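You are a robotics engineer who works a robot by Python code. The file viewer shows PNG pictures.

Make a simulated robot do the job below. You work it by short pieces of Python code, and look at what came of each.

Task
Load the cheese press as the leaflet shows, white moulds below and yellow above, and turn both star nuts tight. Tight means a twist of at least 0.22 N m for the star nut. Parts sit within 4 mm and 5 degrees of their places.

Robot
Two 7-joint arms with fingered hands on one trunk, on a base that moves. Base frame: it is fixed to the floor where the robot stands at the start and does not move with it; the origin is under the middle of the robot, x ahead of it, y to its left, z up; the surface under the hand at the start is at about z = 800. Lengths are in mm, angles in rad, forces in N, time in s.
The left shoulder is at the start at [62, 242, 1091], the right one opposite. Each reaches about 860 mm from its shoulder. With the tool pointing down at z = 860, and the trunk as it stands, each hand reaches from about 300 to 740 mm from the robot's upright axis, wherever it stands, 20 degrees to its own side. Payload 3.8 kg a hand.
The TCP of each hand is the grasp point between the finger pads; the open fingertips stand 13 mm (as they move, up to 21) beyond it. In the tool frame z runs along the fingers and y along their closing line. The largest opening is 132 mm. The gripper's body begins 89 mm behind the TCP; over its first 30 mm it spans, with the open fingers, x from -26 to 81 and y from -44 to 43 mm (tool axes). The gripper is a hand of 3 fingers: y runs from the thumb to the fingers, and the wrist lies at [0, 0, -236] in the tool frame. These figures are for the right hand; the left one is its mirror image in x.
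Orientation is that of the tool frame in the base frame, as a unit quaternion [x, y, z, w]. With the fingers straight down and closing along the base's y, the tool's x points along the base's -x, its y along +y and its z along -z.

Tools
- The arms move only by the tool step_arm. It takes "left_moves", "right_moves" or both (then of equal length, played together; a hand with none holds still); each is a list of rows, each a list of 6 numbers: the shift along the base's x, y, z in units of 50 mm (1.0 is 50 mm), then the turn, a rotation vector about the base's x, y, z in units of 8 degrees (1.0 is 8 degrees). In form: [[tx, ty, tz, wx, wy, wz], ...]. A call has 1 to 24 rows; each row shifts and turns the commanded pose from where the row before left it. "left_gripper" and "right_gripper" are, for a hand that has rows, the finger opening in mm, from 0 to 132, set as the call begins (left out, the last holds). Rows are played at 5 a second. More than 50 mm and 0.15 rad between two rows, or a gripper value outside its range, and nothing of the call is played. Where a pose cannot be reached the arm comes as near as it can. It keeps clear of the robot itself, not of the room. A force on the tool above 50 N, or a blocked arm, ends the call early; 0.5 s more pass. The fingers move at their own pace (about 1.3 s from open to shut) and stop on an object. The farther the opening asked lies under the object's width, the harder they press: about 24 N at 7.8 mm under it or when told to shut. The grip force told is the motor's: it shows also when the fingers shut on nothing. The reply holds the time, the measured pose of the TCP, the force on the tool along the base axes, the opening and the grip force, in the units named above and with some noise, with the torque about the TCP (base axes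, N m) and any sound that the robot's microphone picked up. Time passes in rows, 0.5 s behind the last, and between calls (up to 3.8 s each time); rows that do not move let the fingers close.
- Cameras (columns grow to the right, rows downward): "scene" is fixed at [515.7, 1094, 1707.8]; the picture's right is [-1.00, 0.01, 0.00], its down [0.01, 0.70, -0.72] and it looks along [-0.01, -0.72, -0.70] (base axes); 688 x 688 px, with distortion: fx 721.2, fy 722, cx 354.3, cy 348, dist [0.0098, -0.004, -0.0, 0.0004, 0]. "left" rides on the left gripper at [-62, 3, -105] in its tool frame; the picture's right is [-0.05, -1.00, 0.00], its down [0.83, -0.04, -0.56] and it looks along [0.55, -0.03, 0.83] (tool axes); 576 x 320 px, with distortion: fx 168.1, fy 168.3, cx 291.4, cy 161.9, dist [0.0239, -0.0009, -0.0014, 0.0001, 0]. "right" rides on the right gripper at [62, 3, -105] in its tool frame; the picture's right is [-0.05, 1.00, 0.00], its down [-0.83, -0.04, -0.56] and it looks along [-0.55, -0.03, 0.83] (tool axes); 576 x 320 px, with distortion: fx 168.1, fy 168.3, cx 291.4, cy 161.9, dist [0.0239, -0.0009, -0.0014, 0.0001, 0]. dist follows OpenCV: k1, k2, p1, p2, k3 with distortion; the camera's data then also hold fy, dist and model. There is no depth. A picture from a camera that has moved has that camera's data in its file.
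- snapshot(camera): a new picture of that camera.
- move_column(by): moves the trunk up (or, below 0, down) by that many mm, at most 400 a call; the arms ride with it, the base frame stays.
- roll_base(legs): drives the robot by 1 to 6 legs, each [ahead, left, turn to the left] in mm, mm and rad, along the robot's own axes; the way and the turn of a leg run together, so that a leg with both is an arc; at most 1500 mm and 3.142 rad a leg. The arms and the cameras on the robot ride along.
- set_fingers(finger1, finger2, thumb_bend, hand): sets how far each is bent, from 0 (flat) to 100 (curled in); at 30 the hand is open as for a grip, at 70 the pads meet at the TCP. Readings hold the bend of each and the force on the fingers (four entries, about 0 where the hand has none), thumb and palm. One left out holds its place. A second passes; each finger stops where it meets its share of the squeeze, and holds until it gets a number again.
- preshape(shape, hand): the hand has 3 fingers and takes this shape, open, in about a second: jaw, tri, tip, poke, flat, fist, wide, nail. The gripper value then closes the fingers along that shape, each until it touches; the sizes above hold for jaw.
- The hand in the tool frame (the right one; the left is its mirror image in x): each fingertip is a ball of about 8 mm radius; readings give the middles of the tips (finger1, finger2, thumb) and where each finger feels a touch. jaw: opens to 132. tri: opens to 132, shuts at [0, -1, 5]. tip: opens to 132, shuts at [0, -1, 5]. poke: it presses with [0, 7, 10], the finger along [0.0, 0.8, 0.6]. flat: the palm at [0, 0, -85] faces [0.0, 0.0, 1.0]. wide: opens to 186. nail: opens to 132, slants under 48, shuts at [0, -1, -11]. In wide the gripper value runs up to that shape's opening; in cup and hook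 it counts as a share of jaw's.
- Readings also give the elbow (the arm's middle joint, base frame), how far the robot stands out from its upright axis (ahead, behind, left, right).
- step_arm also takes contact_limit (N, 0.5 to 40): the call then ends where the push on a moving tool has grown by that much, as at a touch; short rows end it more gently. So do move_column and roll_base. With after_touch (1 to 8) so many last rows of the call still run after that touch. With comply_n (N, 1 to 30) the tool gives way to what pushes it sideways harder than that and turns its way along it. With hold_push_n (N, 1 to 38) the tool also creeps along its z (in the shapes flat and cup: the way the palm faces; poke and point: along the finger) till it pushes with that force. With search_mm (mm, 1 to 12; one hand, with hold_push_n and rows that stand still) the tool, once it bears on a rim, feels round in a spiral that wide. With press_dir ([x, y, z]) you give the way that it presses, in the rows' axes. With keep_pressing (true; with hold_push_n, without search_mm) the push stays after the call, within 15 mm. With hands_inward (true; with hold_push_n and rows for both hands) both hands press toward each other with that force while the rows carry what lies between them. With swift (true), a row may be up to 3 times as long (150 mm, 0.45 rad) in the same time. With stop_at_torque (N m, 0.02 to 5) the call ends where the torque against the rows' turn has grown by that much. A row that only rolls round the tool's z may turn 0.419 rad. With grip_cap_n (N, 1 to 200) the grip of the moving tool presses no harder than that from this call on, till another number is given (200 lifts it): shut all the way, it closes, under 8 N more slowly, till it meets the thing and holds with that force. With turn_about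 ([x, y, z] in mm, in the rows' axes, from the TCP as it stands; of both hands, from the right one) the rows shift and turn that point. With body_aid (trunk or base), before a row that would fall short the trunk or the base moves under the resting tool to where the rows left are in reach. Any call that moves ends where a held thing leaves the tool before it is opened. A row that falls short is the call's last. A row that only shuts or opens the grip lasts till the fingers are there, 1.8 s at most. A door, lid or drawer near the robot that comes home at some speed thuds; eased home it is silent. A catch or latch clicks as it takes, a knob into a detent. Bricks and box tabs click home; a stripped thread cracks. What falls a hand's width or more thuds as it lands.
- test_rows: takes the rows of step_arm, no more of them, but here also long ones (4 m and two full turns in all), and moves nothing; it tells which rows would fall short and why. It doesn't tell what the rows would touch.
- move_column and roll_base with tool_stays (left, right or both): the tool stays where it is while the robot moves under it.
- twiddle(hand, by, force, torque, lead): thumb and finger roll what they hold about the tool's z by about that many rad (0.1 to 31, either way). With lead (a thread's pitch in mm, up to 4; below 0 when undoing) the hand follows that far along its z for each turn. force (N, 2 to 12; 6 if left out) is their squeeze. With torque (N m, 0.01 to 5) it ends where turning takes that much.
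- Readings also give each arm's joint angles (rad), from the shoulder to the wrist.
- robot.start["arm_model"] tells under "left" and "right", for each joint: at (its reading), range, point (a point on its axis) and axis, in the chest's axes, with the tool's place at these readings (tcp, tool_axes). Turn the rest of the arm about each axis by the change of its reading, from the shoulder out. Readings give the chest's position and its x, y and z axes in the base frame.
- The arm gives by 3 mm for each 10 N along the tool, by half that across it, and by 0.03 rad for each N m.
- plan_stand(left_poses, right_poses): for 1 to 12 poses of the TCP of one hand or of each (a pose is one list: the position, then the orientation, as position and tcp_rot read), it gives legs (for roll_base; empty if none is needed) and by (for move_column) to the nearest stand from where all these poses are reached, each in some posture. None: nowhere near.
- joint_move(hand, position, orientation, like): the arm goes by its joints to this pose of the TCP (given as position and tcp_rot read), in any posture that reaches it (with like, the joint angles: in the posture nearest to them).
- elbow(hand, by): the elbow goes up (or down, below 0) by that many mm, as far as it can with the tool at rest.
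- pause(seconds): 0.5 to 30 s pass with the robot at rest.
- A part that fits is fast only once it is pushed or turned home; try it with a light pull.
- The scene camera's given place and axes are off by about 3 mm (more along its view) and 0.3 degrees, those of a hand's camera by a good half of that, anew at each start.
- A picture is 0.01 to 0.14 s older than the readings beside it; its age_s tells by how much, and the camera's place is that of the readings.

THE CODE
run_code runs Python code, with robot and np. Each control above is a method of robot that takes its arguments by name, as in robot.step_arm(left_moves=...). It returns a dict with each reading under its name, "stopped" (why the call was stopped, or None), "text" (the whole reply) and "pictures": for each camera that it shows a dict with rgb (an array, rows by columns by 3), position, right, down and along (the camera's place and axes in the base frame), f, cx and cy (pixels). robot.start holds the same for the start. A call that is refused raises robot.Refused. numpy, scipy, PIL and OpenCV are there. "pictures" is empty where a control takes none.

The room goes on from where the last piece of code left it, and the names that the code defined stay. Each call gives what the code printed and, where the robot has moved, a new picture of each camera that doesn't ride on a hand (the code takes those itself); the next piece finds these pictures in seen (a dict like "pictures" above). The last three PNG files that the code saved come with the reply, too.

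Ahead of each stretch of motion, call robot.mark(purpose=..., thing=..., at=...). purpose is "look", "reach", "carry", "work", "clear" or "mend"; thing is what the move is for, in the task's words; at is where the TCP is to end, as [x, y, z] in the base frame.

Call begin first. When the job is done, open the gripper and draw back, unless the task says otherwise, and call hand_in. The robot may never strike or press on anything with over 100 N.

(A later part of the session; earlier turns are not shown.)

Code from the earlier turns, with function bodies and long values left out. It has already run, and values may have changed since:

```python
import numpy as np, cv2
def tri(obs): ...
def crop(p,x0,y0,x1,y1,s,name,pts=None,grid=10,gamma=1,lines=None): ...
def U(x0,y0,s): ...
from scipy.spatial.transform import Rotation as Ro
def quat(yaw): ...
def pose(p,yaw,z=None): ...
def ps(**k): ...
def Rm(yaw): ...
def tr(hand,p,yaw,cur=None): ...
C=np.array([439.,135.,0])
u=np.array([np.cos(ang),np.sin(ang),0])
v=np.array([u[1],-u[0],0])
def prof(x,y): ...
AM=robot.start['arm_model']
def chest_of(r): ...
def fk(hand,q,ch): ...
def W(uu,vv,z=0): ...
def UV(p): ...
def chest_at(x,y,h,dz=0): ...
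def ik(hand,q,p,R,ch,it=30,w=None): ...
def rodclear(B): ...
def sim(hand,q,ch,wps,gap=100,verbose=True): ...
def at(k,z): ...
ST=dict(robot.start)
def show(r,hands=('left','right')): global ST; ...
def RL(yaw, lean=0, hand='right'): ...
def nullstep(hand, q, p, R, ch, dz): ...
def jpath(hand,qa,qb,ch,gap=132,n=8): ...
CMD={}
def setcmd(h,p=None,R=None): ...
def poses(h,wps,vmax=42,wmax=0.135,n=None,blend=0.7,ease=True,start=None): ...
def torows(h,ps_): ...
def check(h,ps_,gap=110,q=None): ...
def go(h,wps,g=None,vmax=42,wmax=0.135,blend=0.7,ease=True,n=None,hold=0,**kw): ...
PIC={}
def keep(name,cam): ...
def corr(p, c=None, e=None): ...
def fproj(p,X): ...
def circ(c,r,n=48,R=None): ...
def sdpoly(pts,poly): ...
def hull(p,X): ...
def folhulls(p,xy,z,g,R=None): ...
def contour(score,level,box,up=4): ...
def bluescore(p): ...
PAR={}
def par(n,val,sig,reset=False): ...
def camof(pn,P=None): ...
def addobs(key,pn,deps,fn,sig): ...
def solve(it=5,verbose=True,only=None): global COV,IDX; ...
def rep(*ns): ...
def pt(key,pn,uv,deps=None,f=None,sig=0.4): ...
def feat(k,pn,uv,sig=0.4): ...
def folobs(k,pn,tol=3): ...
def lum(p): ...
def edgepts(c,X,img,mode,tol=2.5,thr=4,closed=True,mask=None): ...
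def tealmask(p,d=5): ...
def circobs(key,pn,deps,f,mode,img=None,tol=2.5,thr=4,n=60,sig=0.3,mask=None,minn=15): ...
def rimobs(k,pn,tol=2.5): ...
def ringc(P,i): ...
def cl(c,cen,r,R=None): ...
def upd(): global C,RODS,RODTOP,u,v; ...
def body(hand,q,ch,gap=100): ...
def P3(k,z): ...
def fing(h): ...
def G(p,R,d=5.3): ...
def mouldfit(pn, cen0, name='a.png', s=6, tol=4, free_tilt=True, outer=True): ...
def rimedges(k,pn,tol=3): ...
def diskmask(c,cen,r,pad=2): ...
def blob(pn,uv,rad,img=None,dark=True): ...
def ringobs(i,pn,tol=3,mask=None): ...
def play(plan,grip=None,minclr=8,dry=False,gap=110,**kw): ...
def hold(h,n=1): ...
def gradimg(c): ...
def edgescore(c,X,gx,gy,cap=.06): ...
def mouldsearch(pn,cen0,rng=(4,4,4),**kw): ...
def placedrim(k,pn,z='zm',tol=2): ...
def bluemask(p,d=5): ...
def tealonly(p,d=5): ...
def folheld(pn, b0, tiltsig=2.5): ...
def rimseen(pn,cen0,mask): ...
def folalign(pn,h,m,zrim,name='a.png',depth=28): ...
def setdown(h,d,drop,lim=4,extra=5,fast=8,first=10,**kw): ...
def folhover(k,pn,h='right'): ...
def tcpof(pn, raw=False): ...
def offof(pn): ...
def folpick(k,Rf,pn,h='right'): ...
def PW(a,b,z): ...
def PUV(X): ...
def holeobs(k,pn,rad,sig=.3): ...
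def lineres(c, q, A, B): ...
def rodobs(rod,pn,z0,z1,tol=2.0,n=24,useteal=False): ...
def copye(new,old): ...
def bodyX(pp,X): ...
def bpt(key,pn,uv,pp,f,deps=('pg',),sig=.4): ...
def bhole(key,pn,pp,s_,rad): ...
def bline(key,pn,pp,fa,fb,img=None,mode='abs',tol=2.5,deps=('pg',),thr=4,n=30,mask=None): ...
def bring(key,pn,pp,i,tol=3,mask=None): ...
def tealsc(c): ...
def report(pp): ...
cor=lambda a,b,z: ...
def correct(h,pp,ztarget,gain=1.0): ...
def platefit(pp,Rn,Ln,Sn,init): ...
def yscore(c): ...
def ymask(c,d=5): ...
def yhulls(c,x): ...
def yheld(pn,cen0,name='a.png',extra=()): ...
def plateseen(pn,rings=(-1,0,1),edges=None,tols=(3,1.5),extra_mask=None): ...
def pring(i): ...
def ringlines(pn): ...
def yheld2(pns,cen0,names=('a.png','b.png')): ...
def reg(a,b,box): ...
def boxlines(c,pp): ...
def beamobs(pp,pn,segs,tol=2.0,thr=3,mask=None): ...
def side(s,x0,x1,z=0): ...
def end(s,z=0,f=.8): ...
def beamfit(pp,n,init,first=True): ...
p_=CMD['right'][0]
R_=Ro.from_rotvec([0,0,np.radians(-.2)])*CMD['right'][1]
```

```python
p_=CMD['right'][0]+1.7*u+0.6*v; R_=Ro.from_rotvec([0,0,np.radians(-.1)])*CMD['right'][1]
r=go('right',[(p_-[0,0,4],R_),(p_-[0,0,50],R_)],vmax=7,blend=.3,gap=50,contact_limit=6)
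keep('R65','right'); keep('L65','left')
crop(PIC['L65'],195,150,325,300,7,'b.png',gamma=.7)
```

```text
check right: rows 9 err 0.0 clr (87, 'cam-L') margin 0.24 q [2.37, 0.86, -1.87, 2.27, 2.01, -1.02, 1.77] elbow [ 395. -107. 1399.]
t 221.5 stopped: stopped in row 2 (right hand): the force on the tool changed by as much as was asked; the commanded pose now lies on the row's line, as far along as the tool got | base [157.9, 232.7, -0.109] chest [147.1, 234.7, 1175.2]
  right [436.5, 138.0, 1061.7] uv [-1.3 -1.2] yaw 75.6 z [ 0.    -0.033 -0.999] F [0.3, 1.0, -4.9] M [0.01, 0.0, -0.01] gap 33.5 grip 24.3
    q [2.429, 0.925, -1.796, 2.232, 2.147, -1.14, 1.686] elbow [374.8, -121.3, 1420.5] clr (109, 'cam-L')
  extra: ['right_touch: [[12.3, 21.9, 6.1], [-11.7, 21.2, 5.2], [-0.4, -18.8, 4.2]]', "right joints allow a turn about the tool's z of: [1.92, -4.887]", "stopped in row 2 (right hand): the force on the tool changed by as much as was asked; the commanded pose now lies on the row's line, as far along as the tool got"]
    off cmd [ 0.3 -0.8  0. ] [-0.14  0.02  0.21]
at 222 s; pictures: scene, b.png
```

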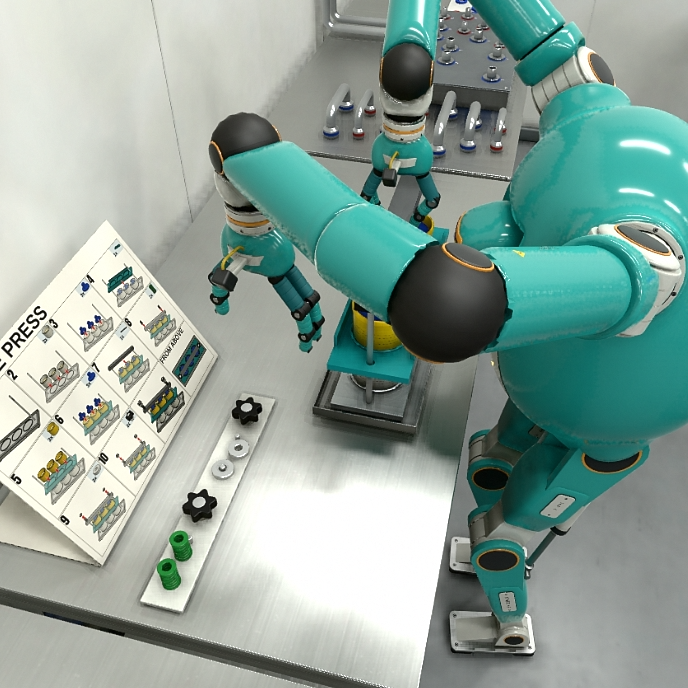

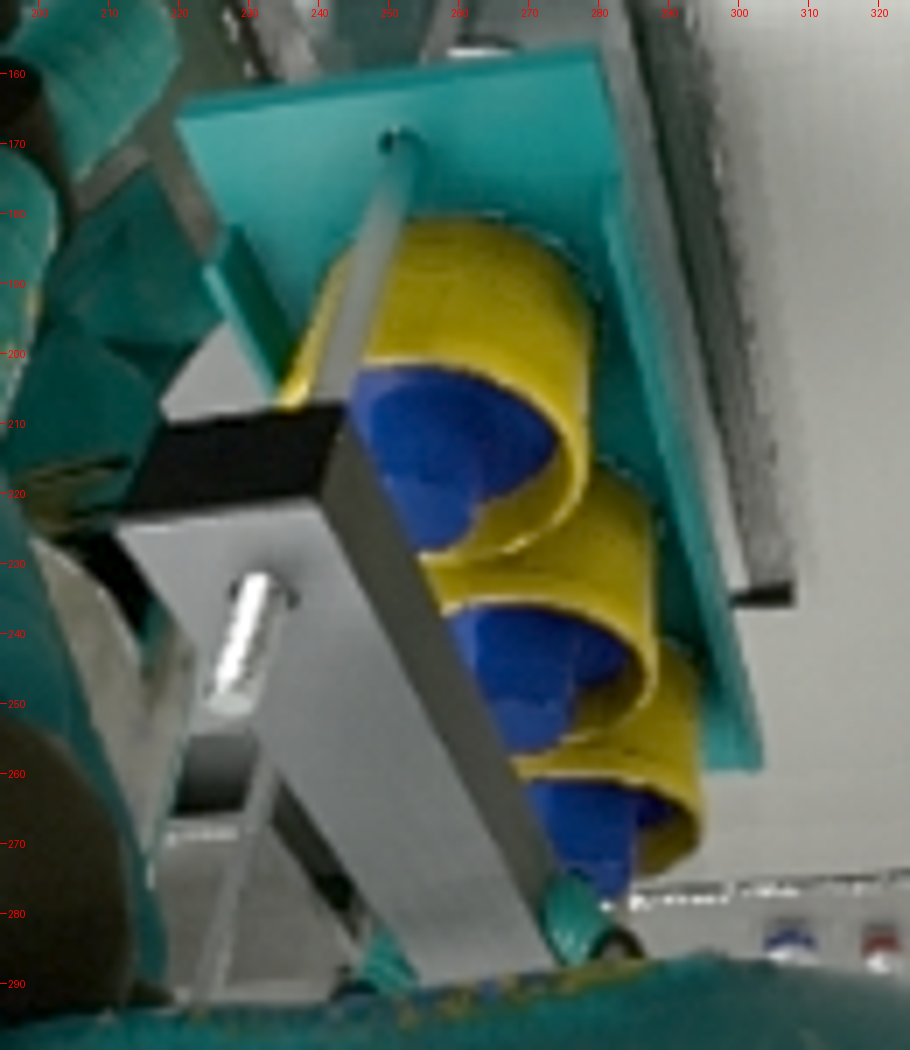

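```python
robot.mark(purpose='mend',thing='beam',at=[float(C[0]),float(C[1]),1018.])
p_=CMD['right'][0]+1.5*u+0.6*v; R_=CMD['right'][1]
ps=[(p_+[0,0,1.5],R_),(p_+[0,0,1.5],R_)]+poses('right',[(p_-[0,0,50],R_)],vmax=6,start=(p_+[0,0,1.5],R_))
r=play({'right':ps},gap=50,contact_limit=6)
keep('R66','right'); keep('L66','left')
crop(PIC['L66'],195,150,325,300,7,'b.png',gamma=.7)
```

```text
check right: rows 12 err 0.0 clr (87, 'cam-L') margin 0.24 q [2.36, 0.86, -1.87, 2.27, 2.01, -1.03, 1.77] elbow [ 396. -108. 1399.]
t 224.7 stopped: stopped in row 12 (right hand): the force on the tool changed by as much as was asked; the commanded pose now lies on the row's line, as far along as the tool got | base [157.9, 232.7, -0.109] chest [147.1, 234.7, 1175.2]
  right [438.7, 142.1, 1021.4] uv [ 3.2 -0.1] yaw 75.6 z [ 0.    -0.033 -0.999] F [0.0, 0.4, -5.3] M [0.01, -0.01, -0.05] gap 33.8 grip 24.0
    q [2.361, 0.864, -1.843, 2.258, 2.028, -1.054, 1.759] elbow [394.6, -110.5, 1400.3] clr (87, 'cam-L')
  extra: ['right_touch: [[11.7, 21.5, 5.9], [-12.0, 21.4, 5.3], [-0.7, -19.4, 4.0]]', "right joints allow a turn about the tool's z of: [1.92, -4.887]", "stopped in row 12 (right hand): the force on the tool changed by as much as was asked; the commanded pose now lies on the row's line, as far along as the tool got"]
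    off cmd [1.6 2.  0. ] [-0.14  0.02  0.21]
at 225 s; pictures: scene, b.png
```

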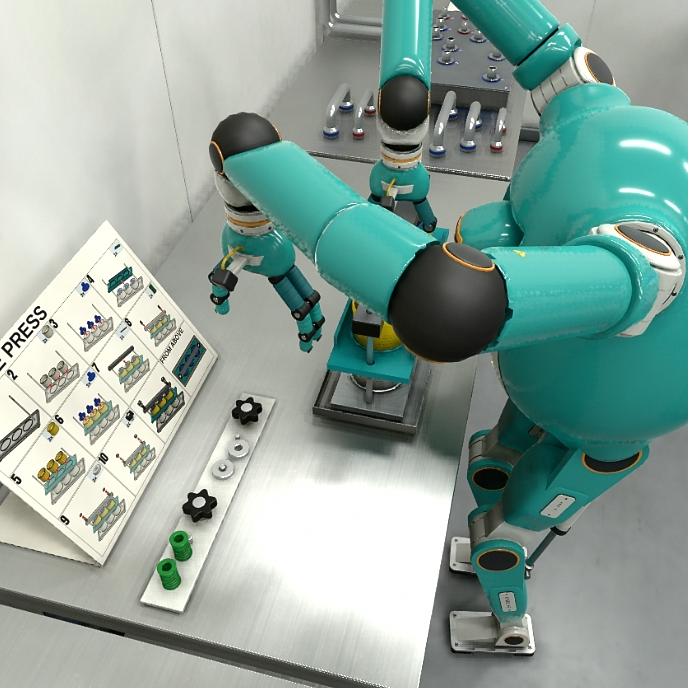

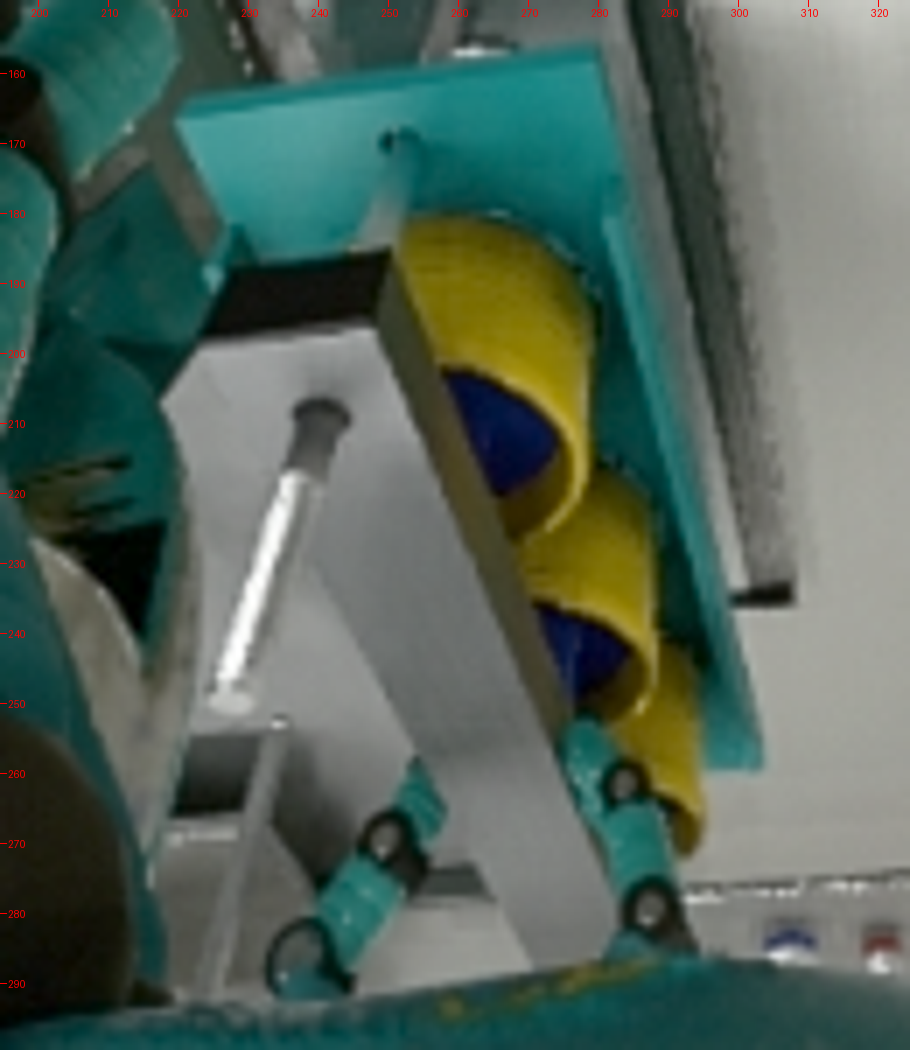

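```python
robot.mark(purpose='carry',thing='beam',at=[float(C[0]),float(C[1]),1018.])
p_=CMD['right'][0]; R_=CMD['right'][1]
r=play({'right':[(p_-[0,0,1.5],R_),(p_-[0,0,3],R_),(p_-[0,0,3],R_),(p_-[0,0,3],R_)]},gap=50)
```

```text
check right: rows 4 err 0.0 clr (89, 'cam-L') margin 0.25 q [2.36, 0.87, -1.85, 2.27, 2.03, -1.05, 1.76] elbow [ 394. -111. 1399.]
t 225.6 stopped: None | base [157.9, 232.7, -0.109] chest [146.8, 234.7, 1175.3]
  right [439.0, 142.0, 1019.0] uv [3.2 0.2] yaw 75.6 z [ 0.   -0.03 -1.  ] F [-0.7, 0.5, 3.5] M [0.0, 0.02, -0.01] gap 33.6 grip 24.1
    q [2.36, 0.864, -1.843, 2.258, 2.026, -1.052, 1.761] elbow [394.6, -110.5, 1400.3] clr (87, 'cam-L')
  extra: ['left_mean force: [0.17, -0.42, 0.03]', 'right_mean force: [0.54, -0.21, 2.49]', 'right_touch: [[11.7, 20.8, 5.3], [-12.2, 20.5, 5.5], [-0.1, -18.9, 4.4]]', "right joints allow a turn about the tool's z of: [1.92, -4.887]"]
    off cmd [1.9 1.9 0.6] [ 0.02 -0.    0.21]
at 226 s; pictures: scene
```

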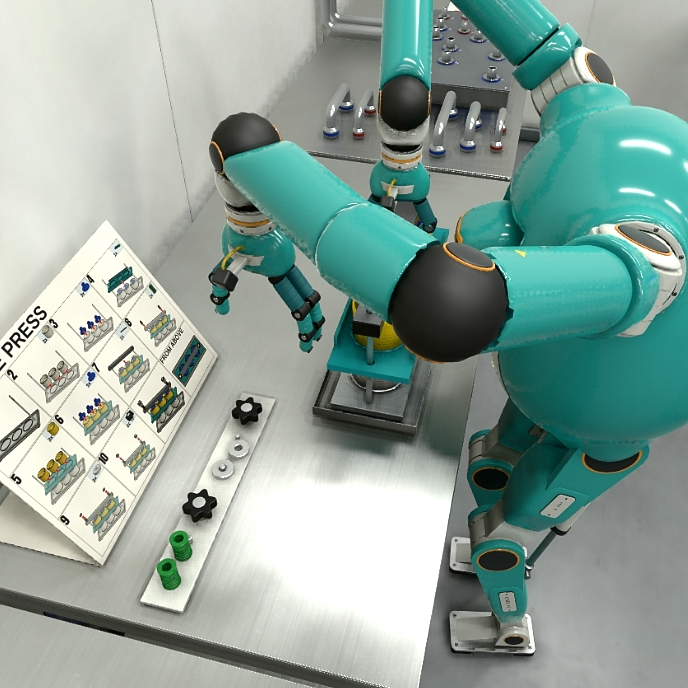

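```python
keep('S67','scene')
crop(PIC['S67'],135,385,285,620,5,'a.png')
# which hand pictures see the small parts closest?
P_={'n1':(684,329,835),'wa1':(692,391,809),'wa2':(712,429,809),'n2':(733,507,835),'s1':(750,571,845),'s2':(758,613,845)}
for k,X in P_.items():
    L=[]
    for pn in PIC:
        if pn[0]=='S': continue
        c=camof(pn); d=np.array(X)-c['position']
        if d@c['R'][2]<20: continue
        uv=fproj(c,np.array(X,float))[0]
        if 5<uv[0]<571 and 5<uv[1]<285 and (d@c['R'][2])/np.linalg.norm(d)>.4: L.append((round(np.linalg.norm(d)),pn,uv.round().astype(int).tolist()))
    print(k,sorted(L)[:14])
```

```text
n1 [(239, 'L33', [385, 163]), (301, 'L36', [388, 275]), (328, 'R11', [171, 199]), (335, 'R10', [176, 183]), (340, 'L38', [443, 37]), (341, 'R23', [204, 195]), (356, 'L37', [429, 44]), (358, 'L7', [17, 196]), (359, 'L8', [18, 195]), (359, 'R22', [209, 178]), (370, 'R20', [535, 222]), (375, 'L6', [52, 177]), (386, 'R19', [497, 204]), (386, 'R51', [203, 136])]
wa1 [(235, 'L33', [388, 106]), (282, 'L36', [378, 222]), (380, 'R11', [200, 201]), (382, 'L40', [353, 208]), (387, 'R10', [204, 187]), (391, 'R23', [229, 198]), (392, 'L39', [320, 188]), (404, 'L10', [326, 73]), (404, 'L12', [326, 73]), (404, 'L13', [326, 73]), (404, 'L15', [326, 73]), (404, 'L16', [326, 73]), (404, 'L24', [326, 73]), (404, 'L27', [326, 73])]
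wa2 [(234, 'L33', [414, 64]), (271, 'L36', [390, 194]), (354, 'L40', [365, 196]), (366, 'L39', [327, 174]), (401, 'L27', [328, 48]), (401, 'L28', [328, 48]), (401, 'L29', [328, 48]), (401, 'L30', [329, 48]), (401, 'L31', [329, 48]), (401, 'L32', [329, 48]), (402, 'L10', [329, 48]), (402, 'L12', [329, 48]), (402, 'L13', [328, 48]), (402, 'L15', [328, 48])]
n2 [(236, 'L36', [417, 135]), (285, 'L40', [392, 179]), (299, 'L39', [339, 149]), (478, 'R11', [216, 233]), (481, 'R10', [219, 221]), (482, 'R23', [247, 230]), (495, 'R22', [248, 217]), (520, 'L7', [20, 265]), (520, 'R51', [239, 178]), (521, 'L8', [22, 263]), (533, 'L6', [47, 244]), (538, 'R50', [241, 167]), (543, 'R52', [242, 165]), (717, 'R2', [425, 151])]
s1 [(237, 'L36', [440, 66]), (243, 'L40', [424, 147]), (262, 'L39', [350, 113]), (535, 'R11', [225, 244]), (537, 'R10', [227, 233]), (537, 'R23', [256, 242]), (547, 'R22', [257, 229]), (571, 'R51', [246, 190]), (587, 'R50', [248, 179]), (591, 'L6', [39, 266]), (591, 'R52', [249, 177]), (758, 'R2', [445, 156]), (853, 'R1', [449, 183]), (855, 'R0', [448, 182])]
s2 [(225, 'L40', [449, 111]), (250, 'L36', [449, 12]), (250, 'L39', [357, 80]), (573, 'R11', [231, 248]), (573, 'R23', [262, 246]), (574, 'R10', [233, 237]), (583, 'R22', [263, 234]), (607, 'R51', [252, 194]), (622, 'R50', [253, 184]), (626, 'R52', [254, 183]), (629, 'L6', [41, 275]), (789, 'R2', [457, 157]), (885, 'R1', [460, 184]), (887, 'R0', [459, 183])]
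at 226 s; pictures: a.png
```

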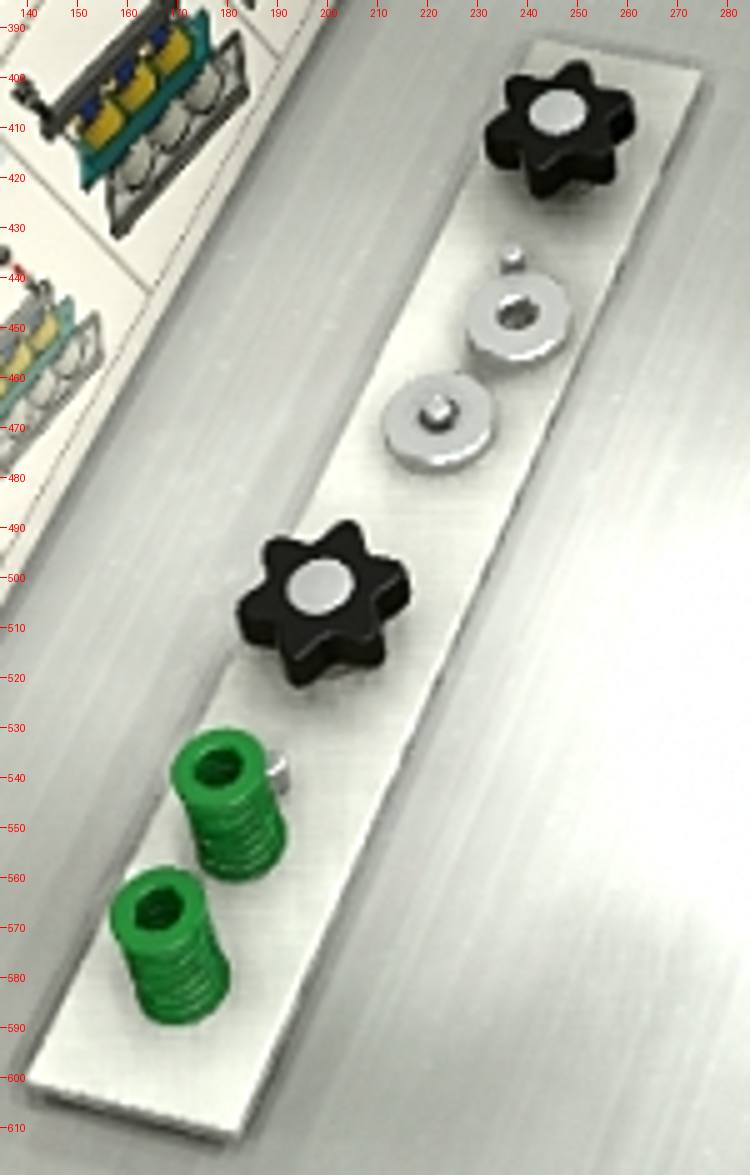

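```python
crop(PIC['L33'],340,30,450,200,6,'a.png',gamma=.8); crop(PIC['L36'],350,0,490,300,4,'b.png',gamma=.8); crop(PIC['L40'],340,80,480,230,7,'c.png',gamma=.8)
```

```text
at 226 s; pictures: a.png, b.png, c.png
```

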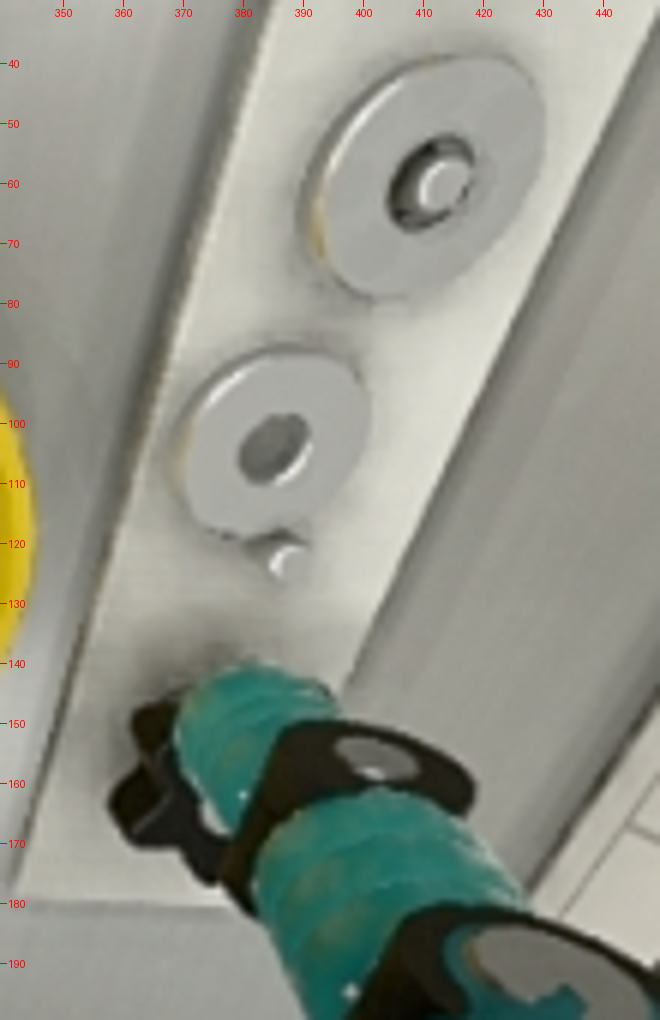

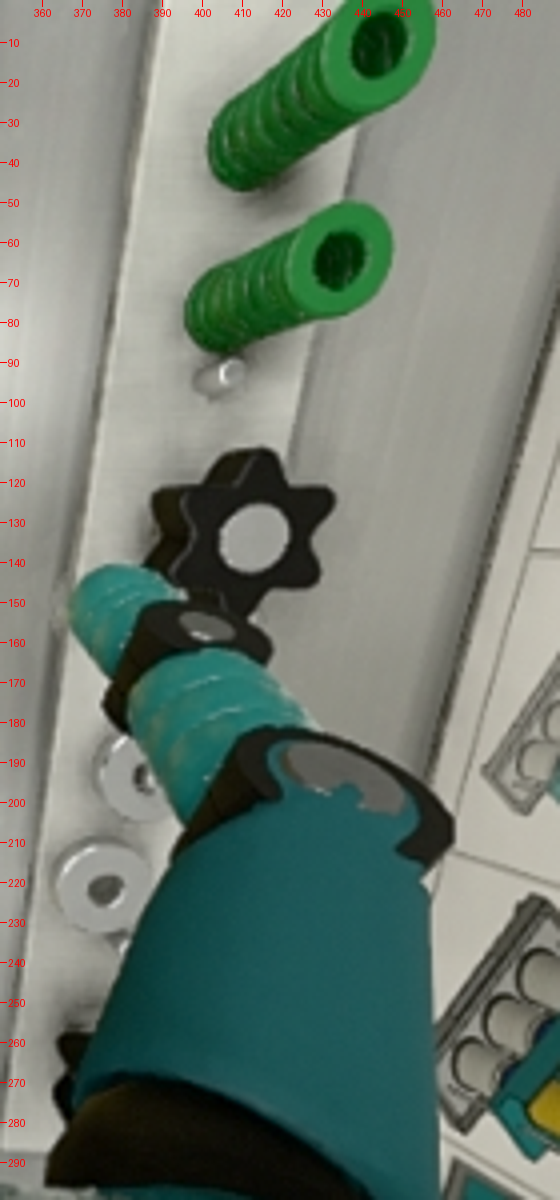

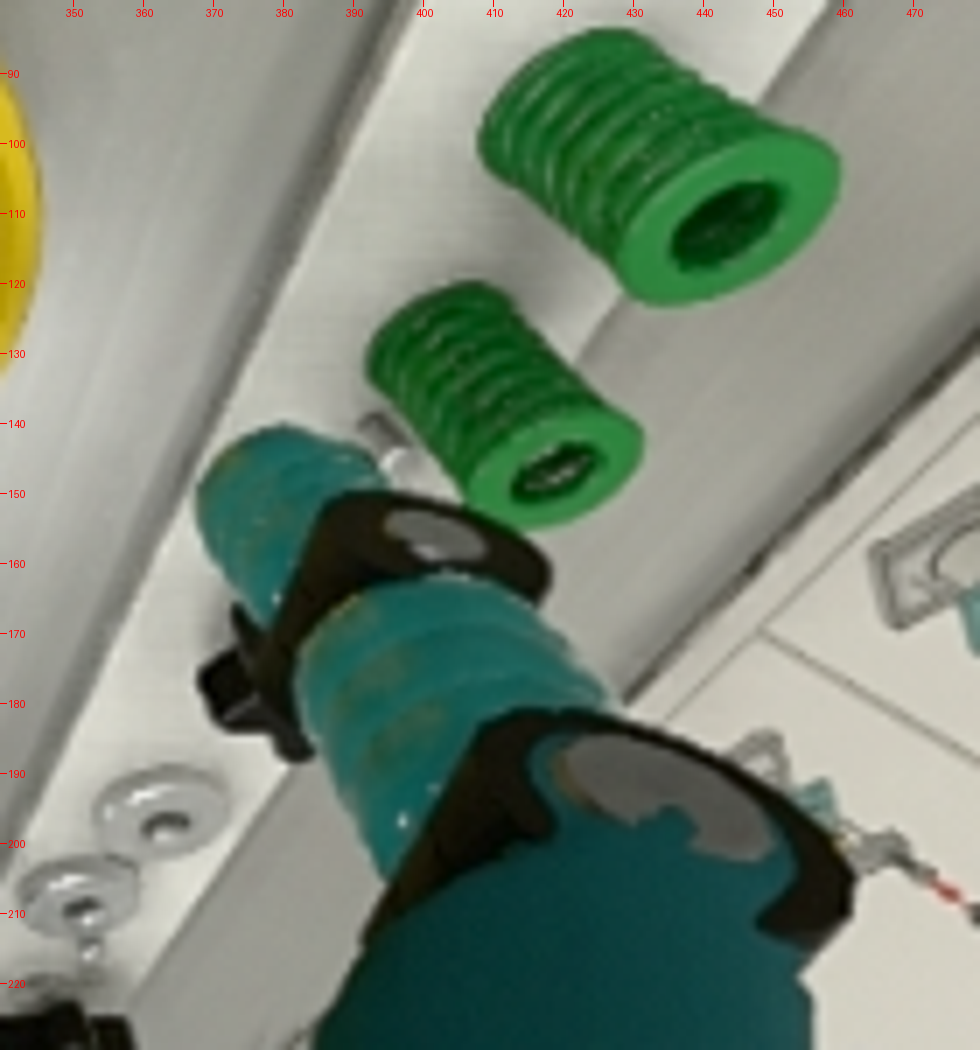

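```python
S_=U(135,385,5); A_=U(340,30,6); B_=U(350,0,4); C_=U(340,80,7)
man={'s2':[('S67',S_(159,909)),('L36',B_(378,44)),('L40',C_(727,222))],
     's1':[('S67',S_(219,768)),('L36',B_(339,260)),('L40',C_(555,470))],
     'n2':[('S67',S_(321,586)),('L36',B_(255,538))],
     'n1':[('S67',S_(558,112)),('L46',(331.3,112))],
     'wa2':[('S67',S_(438,416)),('L33',A_(431,183)),('L40',C_(163,822))],
     'wa1':[('S67',S_(518,313)),('L33',A_(276,448)),('L36',B_(106,892)),('L40',C_(81,906))],
     'pgw1':[('S67',S_(513,257)),('L33',A_(289,564)),('L40',C_(91,952))],
     'pgw2':[('S67',S_(438,407)),('L33',A_(447,184))],
     'pgs1':[('S67',S_(278,763)),('L36',B_(232,372)),('L40',C_(401,463))]}
for k,ob in man.items():
    X,res=tri([(camof(pn),uv) for pn,uv in ob]); print(k,X.round(1),UV(X).round(1),np.round(res,1)); man[k]=(X,ob)
```

```text
s2 [751.8 614.5 847.1] [539.  184.5 847.1] [0.7 0.1 0.7]
s1 [743.6 572.8 846.3] [496.6 187.  846.3] [0.7 0.2 0.7]
n2 [726.5 509.9 839.1] [431.4 186.2 839.1] [0.1 0.1]
n1 [676.1 335.1 841. ] [249.6 181.2 841. ] [1. 1.]
wa2 [706.1 433.5 813.5] [352.3 185.6 813.5] [0.7 0.4 0.6]
wa1 [686.5 394.8 813.9] [310.  176.4 813.9] [0.7 0.7 0.7 0.8]
pgw1 [689.9 373.1 816.1] [289.8 185.1 816.1] [0.4 0.6 0.5]
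pgw2 [705.2 434.2 819.9] [352.8 184.6 819.9] [0.1 0.1]
pgs1 [735.6 554.6 819.6] [477.  183.7 819.6] [1.  0.8 0.8]
at 226 s; pictures: none, as the robot has not moved
```

```python
for k in('s1','s2','wa1','wa2','n1','n2'): par(k,man[k][0][:2],3,reset=True)
par('sg',[846.6,12,6],[2,1,1],reset=True); par('wg',[813.5,17,6],[2,2,1],reset=True); par('ng',[839.5,9],[2,1],reset=True)
GK={'s':'sg','w':'wg','n':'ng'}
for k in('s1','s2','wa1','wa2','n1','n2'):
    g=GK[k[0]]
    for pn,uv in man[k][1]: pt(k+'c',pn,uv,[k,g],lambda P,k=k,g=g:np.r_[P[k],P[g][0]],.7)
solve(3,verbose=False)
def green(c): a=c['rgb'].astype(float); return a[...,1]
def partobs(k,pn,tol=1.5,outer=True,inner=True,mask=None):
    g=GK[k[0]]; c=camof(pn); mk=tealonly(c,2) if mask is None else mask; out=[]
    if k[0]=='s':
        mk=None if mask is None else mask
        if outer: out.append(circobs(k+'o',pn,[k,g],lambda P:(np.r_[P[k],P[g][0]],P[g][1]),'abs',tol=tol,thr=10,mask=mk))
        if inner: out.append(circobs(k+'i',pn,[k,g],lambda P:(np.r_[P[k],P[g][0]],P[g][2]),'up',img=green(c),tol=tol,thr=10,mask=mk))
    elif k[0]=='w':
        if inner: out.append(circobs(k+'i',pn,[k,g],lambda P:(np.r_[P[k],P[g][0]],P[g][2]),'up',tol=tol,thr=8,mask=mk))
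        if outer: out.append(circobs(k+'o',pn,[k,g],lambda P:(np.r_[P[k],P[g][0]],P[g][1]),'abs',tol=tol,thr=5,mask=mk))
    else: out.append(circobs(k+'o',pn,[k,g],lambda P:(np.r_[P[k],P[g][0]],P[g][1]),'down',tol=tol,thr=10,mask=mk))
    return np.vstack(out)
for tol in(2,1.2):
    for k,pns in(('s1',['S67','L36','L40','L39']),('s2',['S67','L36','L40','L39']),('wa1',['S67','L33','L36','L46']),('wa2',['S67','L33','L46']),('n1',['S67','L46']),('n2',['S67','L36'])):
        for pn in pns: partobs(k,pn,tol)
    solve(3,verbose=False)
upd(); rep('s1','s2','sg','wa1','wa2','wg','n1','n2','ng')
def partlines(c,ks=('s1','s2','wa1','wa2','n1','n2')):
    L=[]
    for k in ks:
        g=PAR[GK[k[0]]]
        if (np.r_[PAR[k],g[0]]-c['position'])@c['R'][2]<30: continue
        for r_ in g[1:3]: L.append(cl(c,np.r_[PAR[k],g[0]],r_))
        if k[0]=='s': L.append(cl(c,np.r_[PAR[k],809],g[1]))
        if k[0]=='w': L.append(cl(c,np.r_[PAR[k],809],g[1]))
        if k[0]=='n': L.append(cl(c,np.r_[PAR[k],g[0]],24))
    return L
c=camof('S67'); crop(c,135,385,285,620,5,'a.png',lines=partlines(c)); c=camof('L36'); crop(c,350,0,490,240,5,'b.png',gamma=.8,lines=partlines(c)); c=camof('L33'); crop(c,340,30,450,200,6,'c.png',gamma=.8,lines=partlines(c))
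```

```text
s1 [743.3 572.6] +- [0.3 0.3]
s2 [752.  614.1] +- [0.3 0.3]
sg [846.9  12.4   6.1] +- [0.5 0.  0. ]
wa1 [686.1 395.7] +- [0.3 0.4]
wa2 [705.8 433.9] +- [0.3 0.3]
wg [815.   16.4   6.3] +- [0.7 0.1 0.1]
n1 [677.3 333.1] +- [0.3 0.5]
n2 [726.7 509.6] +- [0.4 0.4]
ng [838.5   9.1] +- [0.7 0.1]
at 226 s; pictures: a.png, b.png, c.png
```

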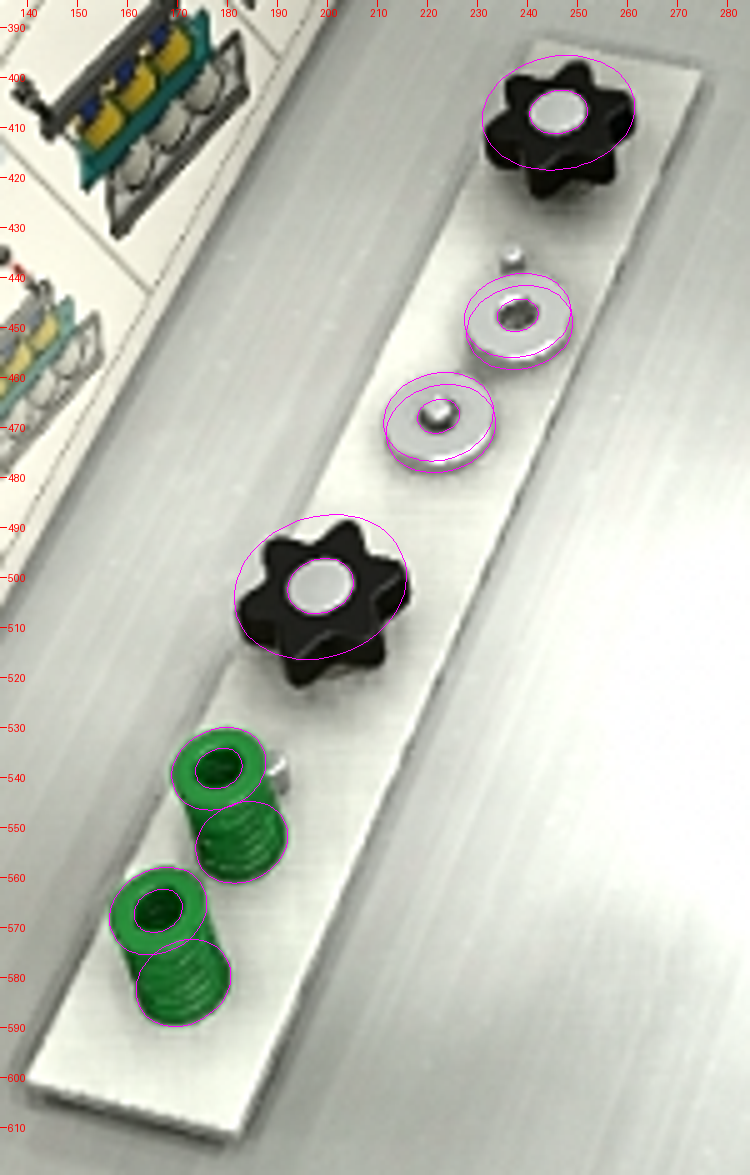

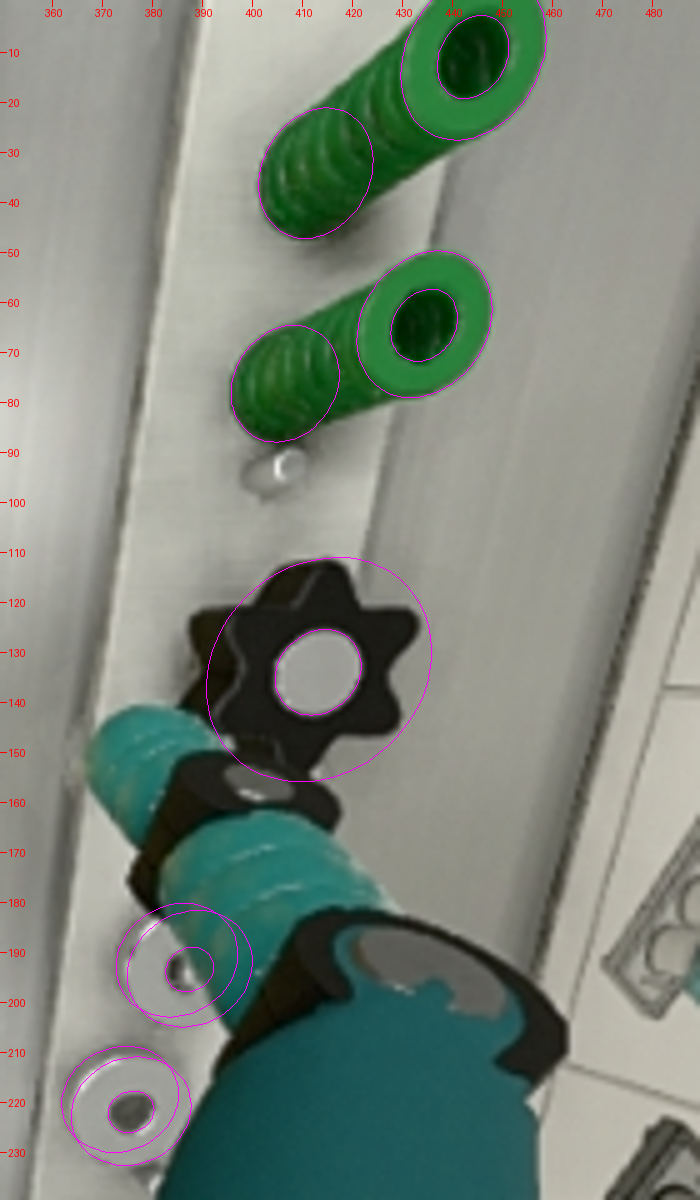

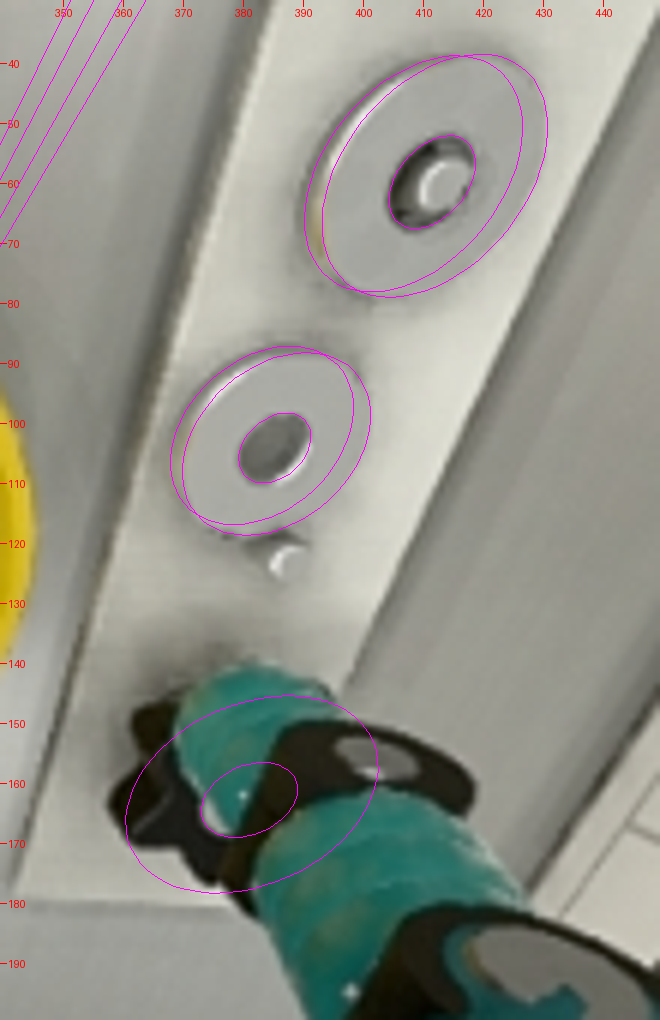

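```python
ch=chest_of(ST); qL=np.array(ST['left_joint angles']); print(qL, AM['left']['range'], ST['left_elbow'])
RS=Rm(255.4)
wp=[('hs2',P3('s2',890),RS),('gs2',P3('s2',844),RS),('up',P3('s2',920),RS),('v',W(300,140,1110),RS),('v2',W(-60,70,1150),Rm(235)),('hR',P3('rodR',1135),Rm(225)),('dR',P3('rodR',1058),Rm(225)),('uR',P3('rodR',1120),Rm(225)),
    ('v2',W(0,90,1130),Rm(235)),('v',W(300,150,1060),RS),('hs1',P3('s1',890),RS),('gs1',P3('s1',844),RS),('v',W(330,120,1100),RS),('hL',P3('rodL',1135),RS),('dL',P3('rodL',1058),RS),('uL',P3('rodL',1120),RS),
    ('hw1',P3('wa1',860),RS),('gw1',P3('wa1',812),RS),('hn1',P3('n1',880),RS),('gn1',P3('n1',836),RS)]
q=sim('left',qL,ch,wp,55)
print('right')
qR=np.array(ST['right_joint angles'])
q=sim('right',qR,ch,[('up',CMD['right'][0]+[0,0,45],CMD['right'][1]),('v',W(-70,120,1085),Rm(50)),('park',W(-300,140,1075),Rm(-40))],66)
```

```text
[ 2.058  1.299 -1.592  1.808 -1.147  1.545  0.534] [[-1.15192, 2.96706], [-0.40143, 2.56563], [-2.56563, 2.56563], [0.03491, 2.51327], [-2.86234, 2.86234], [-2.00713, 2.00713], [-3.00197, 3.00197]] [436.0, 656.4, 1333.6]
hs2      err   0.0 clr (150, 'finger-L') q [1.58, 1.19, -1.72, 1.09, -1.23, 1.23, 0.01] elbow [ 471.  662. 1216.]
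gs2      err   0.0 clr (236, 'upper-L') q [1.5, 1.13, -1.72, 1.04, -1.23, 1.16, -0.01] elbow [ 477.  655. 1191.]
up       err   0.0 clr (238, 'upper-L') q [1.63, 1.22, -1.71, 1.11, -1.23, 1.29, 0.02] elbow [ 467.  664. 1230.]
v        err   0.0 clr (135, 'finger-L') q [2.08, 1.18, -1.61, 1.65, -1.13, 1.56, 0.71] elbow [ 458.  624. 1336.]
v2       err   0.0 clr (68, 'finger-L') q [2.34, 0.37, -1.44, 1.35, -0.96, 1.55, 0.95] elbow [ 465.  361. 1376.]
hR       err   0.0 clr (36, 'finger-R') q [2.44, 0.04, -1.36, 1.13, -0.94, 1.54, 0.92] elbow [ 410.  264. 1363.]
dR       err   0.0 clr (20, 'finger-R') q [2.35, 0.01, -1.45, 1.26, -1.01, 1.39, 0.99] elbow [ 427.  260. 1333.]
uR       err   0.0 clr (20, 'finger-R') q [2.42, 0.04, -1.38, 1.16, -0.95, 1.51, 0.94] elbow [ 414.  264. 1358.]
v2       err   0.0 clr (29, 'finger-R') q [2.26, 0.52, -1.48, 1.5, -1.01, 1.51, 0.91] elbow [ 484.  413. 1368.]
v        err   0.0 clr (68, 'finger-L') q [2.01, 1.15, -1.66, 1.67, -1.18, 1.46, 0.72] elbow [ 468.  621. 1319.]
hs1      err   0.0 clr (150, 'finger-L') q [1.62, 1.18, -1.74, 1.22, -1.26, 1.21, 0.15] elbow [ 473.  657. 1224.]
gs1      err   0.0 clr (235, 'upper-L') q [1.54, 1.13, -1.75, 1.17, -1.26, 1.13, 0.14] elbow [ 480.  650. 1200.]
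v        err   0.0 clr (145, 'finger-L') q [2.08, 1.28, -1.64, 1.73, -1.14, 1.54, 0.68] elbow [ 439.  652. 1333.]
hL       err   0.0 clr (24, 'finger-L') q [2.29, 1.16, -1.53, 2.13, -0.95, 1.47, 1.24] elbow [ 436.  608. 1384.]
dL       err   0.0 clr (20, 'finger-L') q [2.18, 1.12, -1.61, 2.24, -1.12, 1.31, 1.32] elbow [ 457.  604. 1358.]
uL       err   0.0 clr (20, 'finger-L') q [2.27, 1.15, -1.54, 2.15, -0.98, 1.44, 1.25] elbow [ 439.  608. 1380.]
hw1      err   0.0 clr (-4, 'finger-L') q [1.7, 0.98, -1.79, 1.55, -1.39, 1.1, 0.7] elbow [ 508.  598. 1226.]
gw1      err   0.0 clr (160, 'fore-L') q [1.62, 0.92, -1.81, 1.49, -1.43, 1.03, 0.7] elbow [ 514.  589. 1198.]
hn1      err   0.0 clr (133, 'finger-L') q [1.76, 0.86, -1.77, 1.54, -1.37, 1.15, 0.82] elbow [ 521.  560. 1234.]
gn1      err   0.0 clr (127, 'fore-L') q [1.69, 0.82, -1.79, 1.5, -1.41, 1.08, 0.82] elbow [ 526.  552. 1209.]
right
up       err   0.0 clr (97, 'cam-L') q [2.42, 0.93, -1.78, 2.23, 2.15, -1.15, 1.69] elbow [ 374. -122. 1414.]
v        err   0.0 clr (125, 'cam-L') q [2.37, 1.13, -1.93, 1.96, 2.15, -1.28, 1.66] elbow [ 351. -183. 1391.]
park     err   0.0 clr (104, 'finger-R') q [2.53, 1.67, -2.29, 1.93, 1.98, -1.43, 2.71] elbow [ 218. -288. 1341.]
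at 226 s; pictures: none, as the robot has not moved
```

```python
robot.mark(purpose='reach',thing='spring',at=[float(x) for x in P3('s2',844)])
pr=CMD['right'][0]; Rr=CMD['right'][1]
psr=hold('right',3)+poses('right',[(pr+[0,0,50],Rr),(W(-70,120,1105),Rm(45)),(W(-295,130,1130),Rm(-45))],wmax=.14)
psl=poses('left',[(W(480,175,960),Rm(252)),(P3('s2',888),RS)],n=len(psr)-4)
r=play({'right':psr,'left':psl},{'right':66,'left':54},gap=66,minclr=20)
keep('L68','left'); keep('R68','right'); keep('S68','scene')
for tol in(3,1.5):
    for k in('s1','s2'): partobs(k,'L68',tol)
    solve(3,verbose=False)
rep('s1','s2','sg','e_L68'); print(offof('L68'))
c=camof('L68'); crop(c,190,30,400,230,4,'a.png',lines=partlines(c),gamma=.8)
c=camof('R68'); crop(c,0,0,576,320,2,'b.png',grid=50,lines=[cl(c,P3('rodR',1087),5)])
```

```text
check right: rows 21 err 0.0 clr (89, 'cam-L') margin 0.20 q [2.66, 1.67, -2.27, 1.9, 2.05, -1.57, 2.8] elbow [ 210. -284. 1353.]
  check left: rows 21 err 0.0 clr (140, 'finger-L') margin 0.47 q [1.57, 1.19, -1.72, 1.09, -1.23, 1.23, 0.01] elbow [ 471.  662. 1215.]
t 230.7 stopped: None | base [157.9, 232.7, -0.109] chest [148.3, 235.4, 1176.2]
  right [491.0, -176.9, 1128.7] uv [-292.4  130.6] yaw 315.2 z [ 0. -0. -1.] F [0.4, 0.9, 0.3] M [0.01, 0.04, 0.02] gap 66.0 grip 0.0
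    q [2.587, 1.679, -2.18, 1.904, 2.039, -1.587, 2.817] elbow [215.5, -286.2, 1345.7] clr (157, 'finger-R')
  left [753.8, 615.7, 887.0] uv [540.8 186. ] yaw 255.3 z [ 0.002  0.001 -1.   ] F [0.6, 0.9, -0.1] M [0.0, 0.0, -0.01] gap 54.0 grip 0.2
    q [1.574, 1.19, -1.714, 1.086, -1.23, 1.227, 0.003] elbow [471.1, 661.6, 1216.6] clr (242, 'upper-L')
  extra: ["left joints allow a turn about the tool's z of: [2.967, -3.142]", "right joints allow a turn about the tool's z of: [0.175, -5.76]"]
    off cmd [ 1.3  2.3 -1.3] [0.   0.   0.18]
    off cmd [ 1.8  1.6 -1. ] [ 0.07 -0.09 -0.1 ]
s1 [743.2 572.5] +- [0.3 0.3]
s2 [752. 614.] +- [0.3 0.3]
sg [846.9  12.4   6.2] +- [0.5 0.  0. ]
e_L68 [ 0.1 -0.7  0.4  0.5  0.4 -0.4] +- [0.4 0.4 0.5 1.4 1.4 1.4]
[ 0.87610446  1.0892901  -0.55885874]
at 231 s; pictures: scene, a.png, b.png
```

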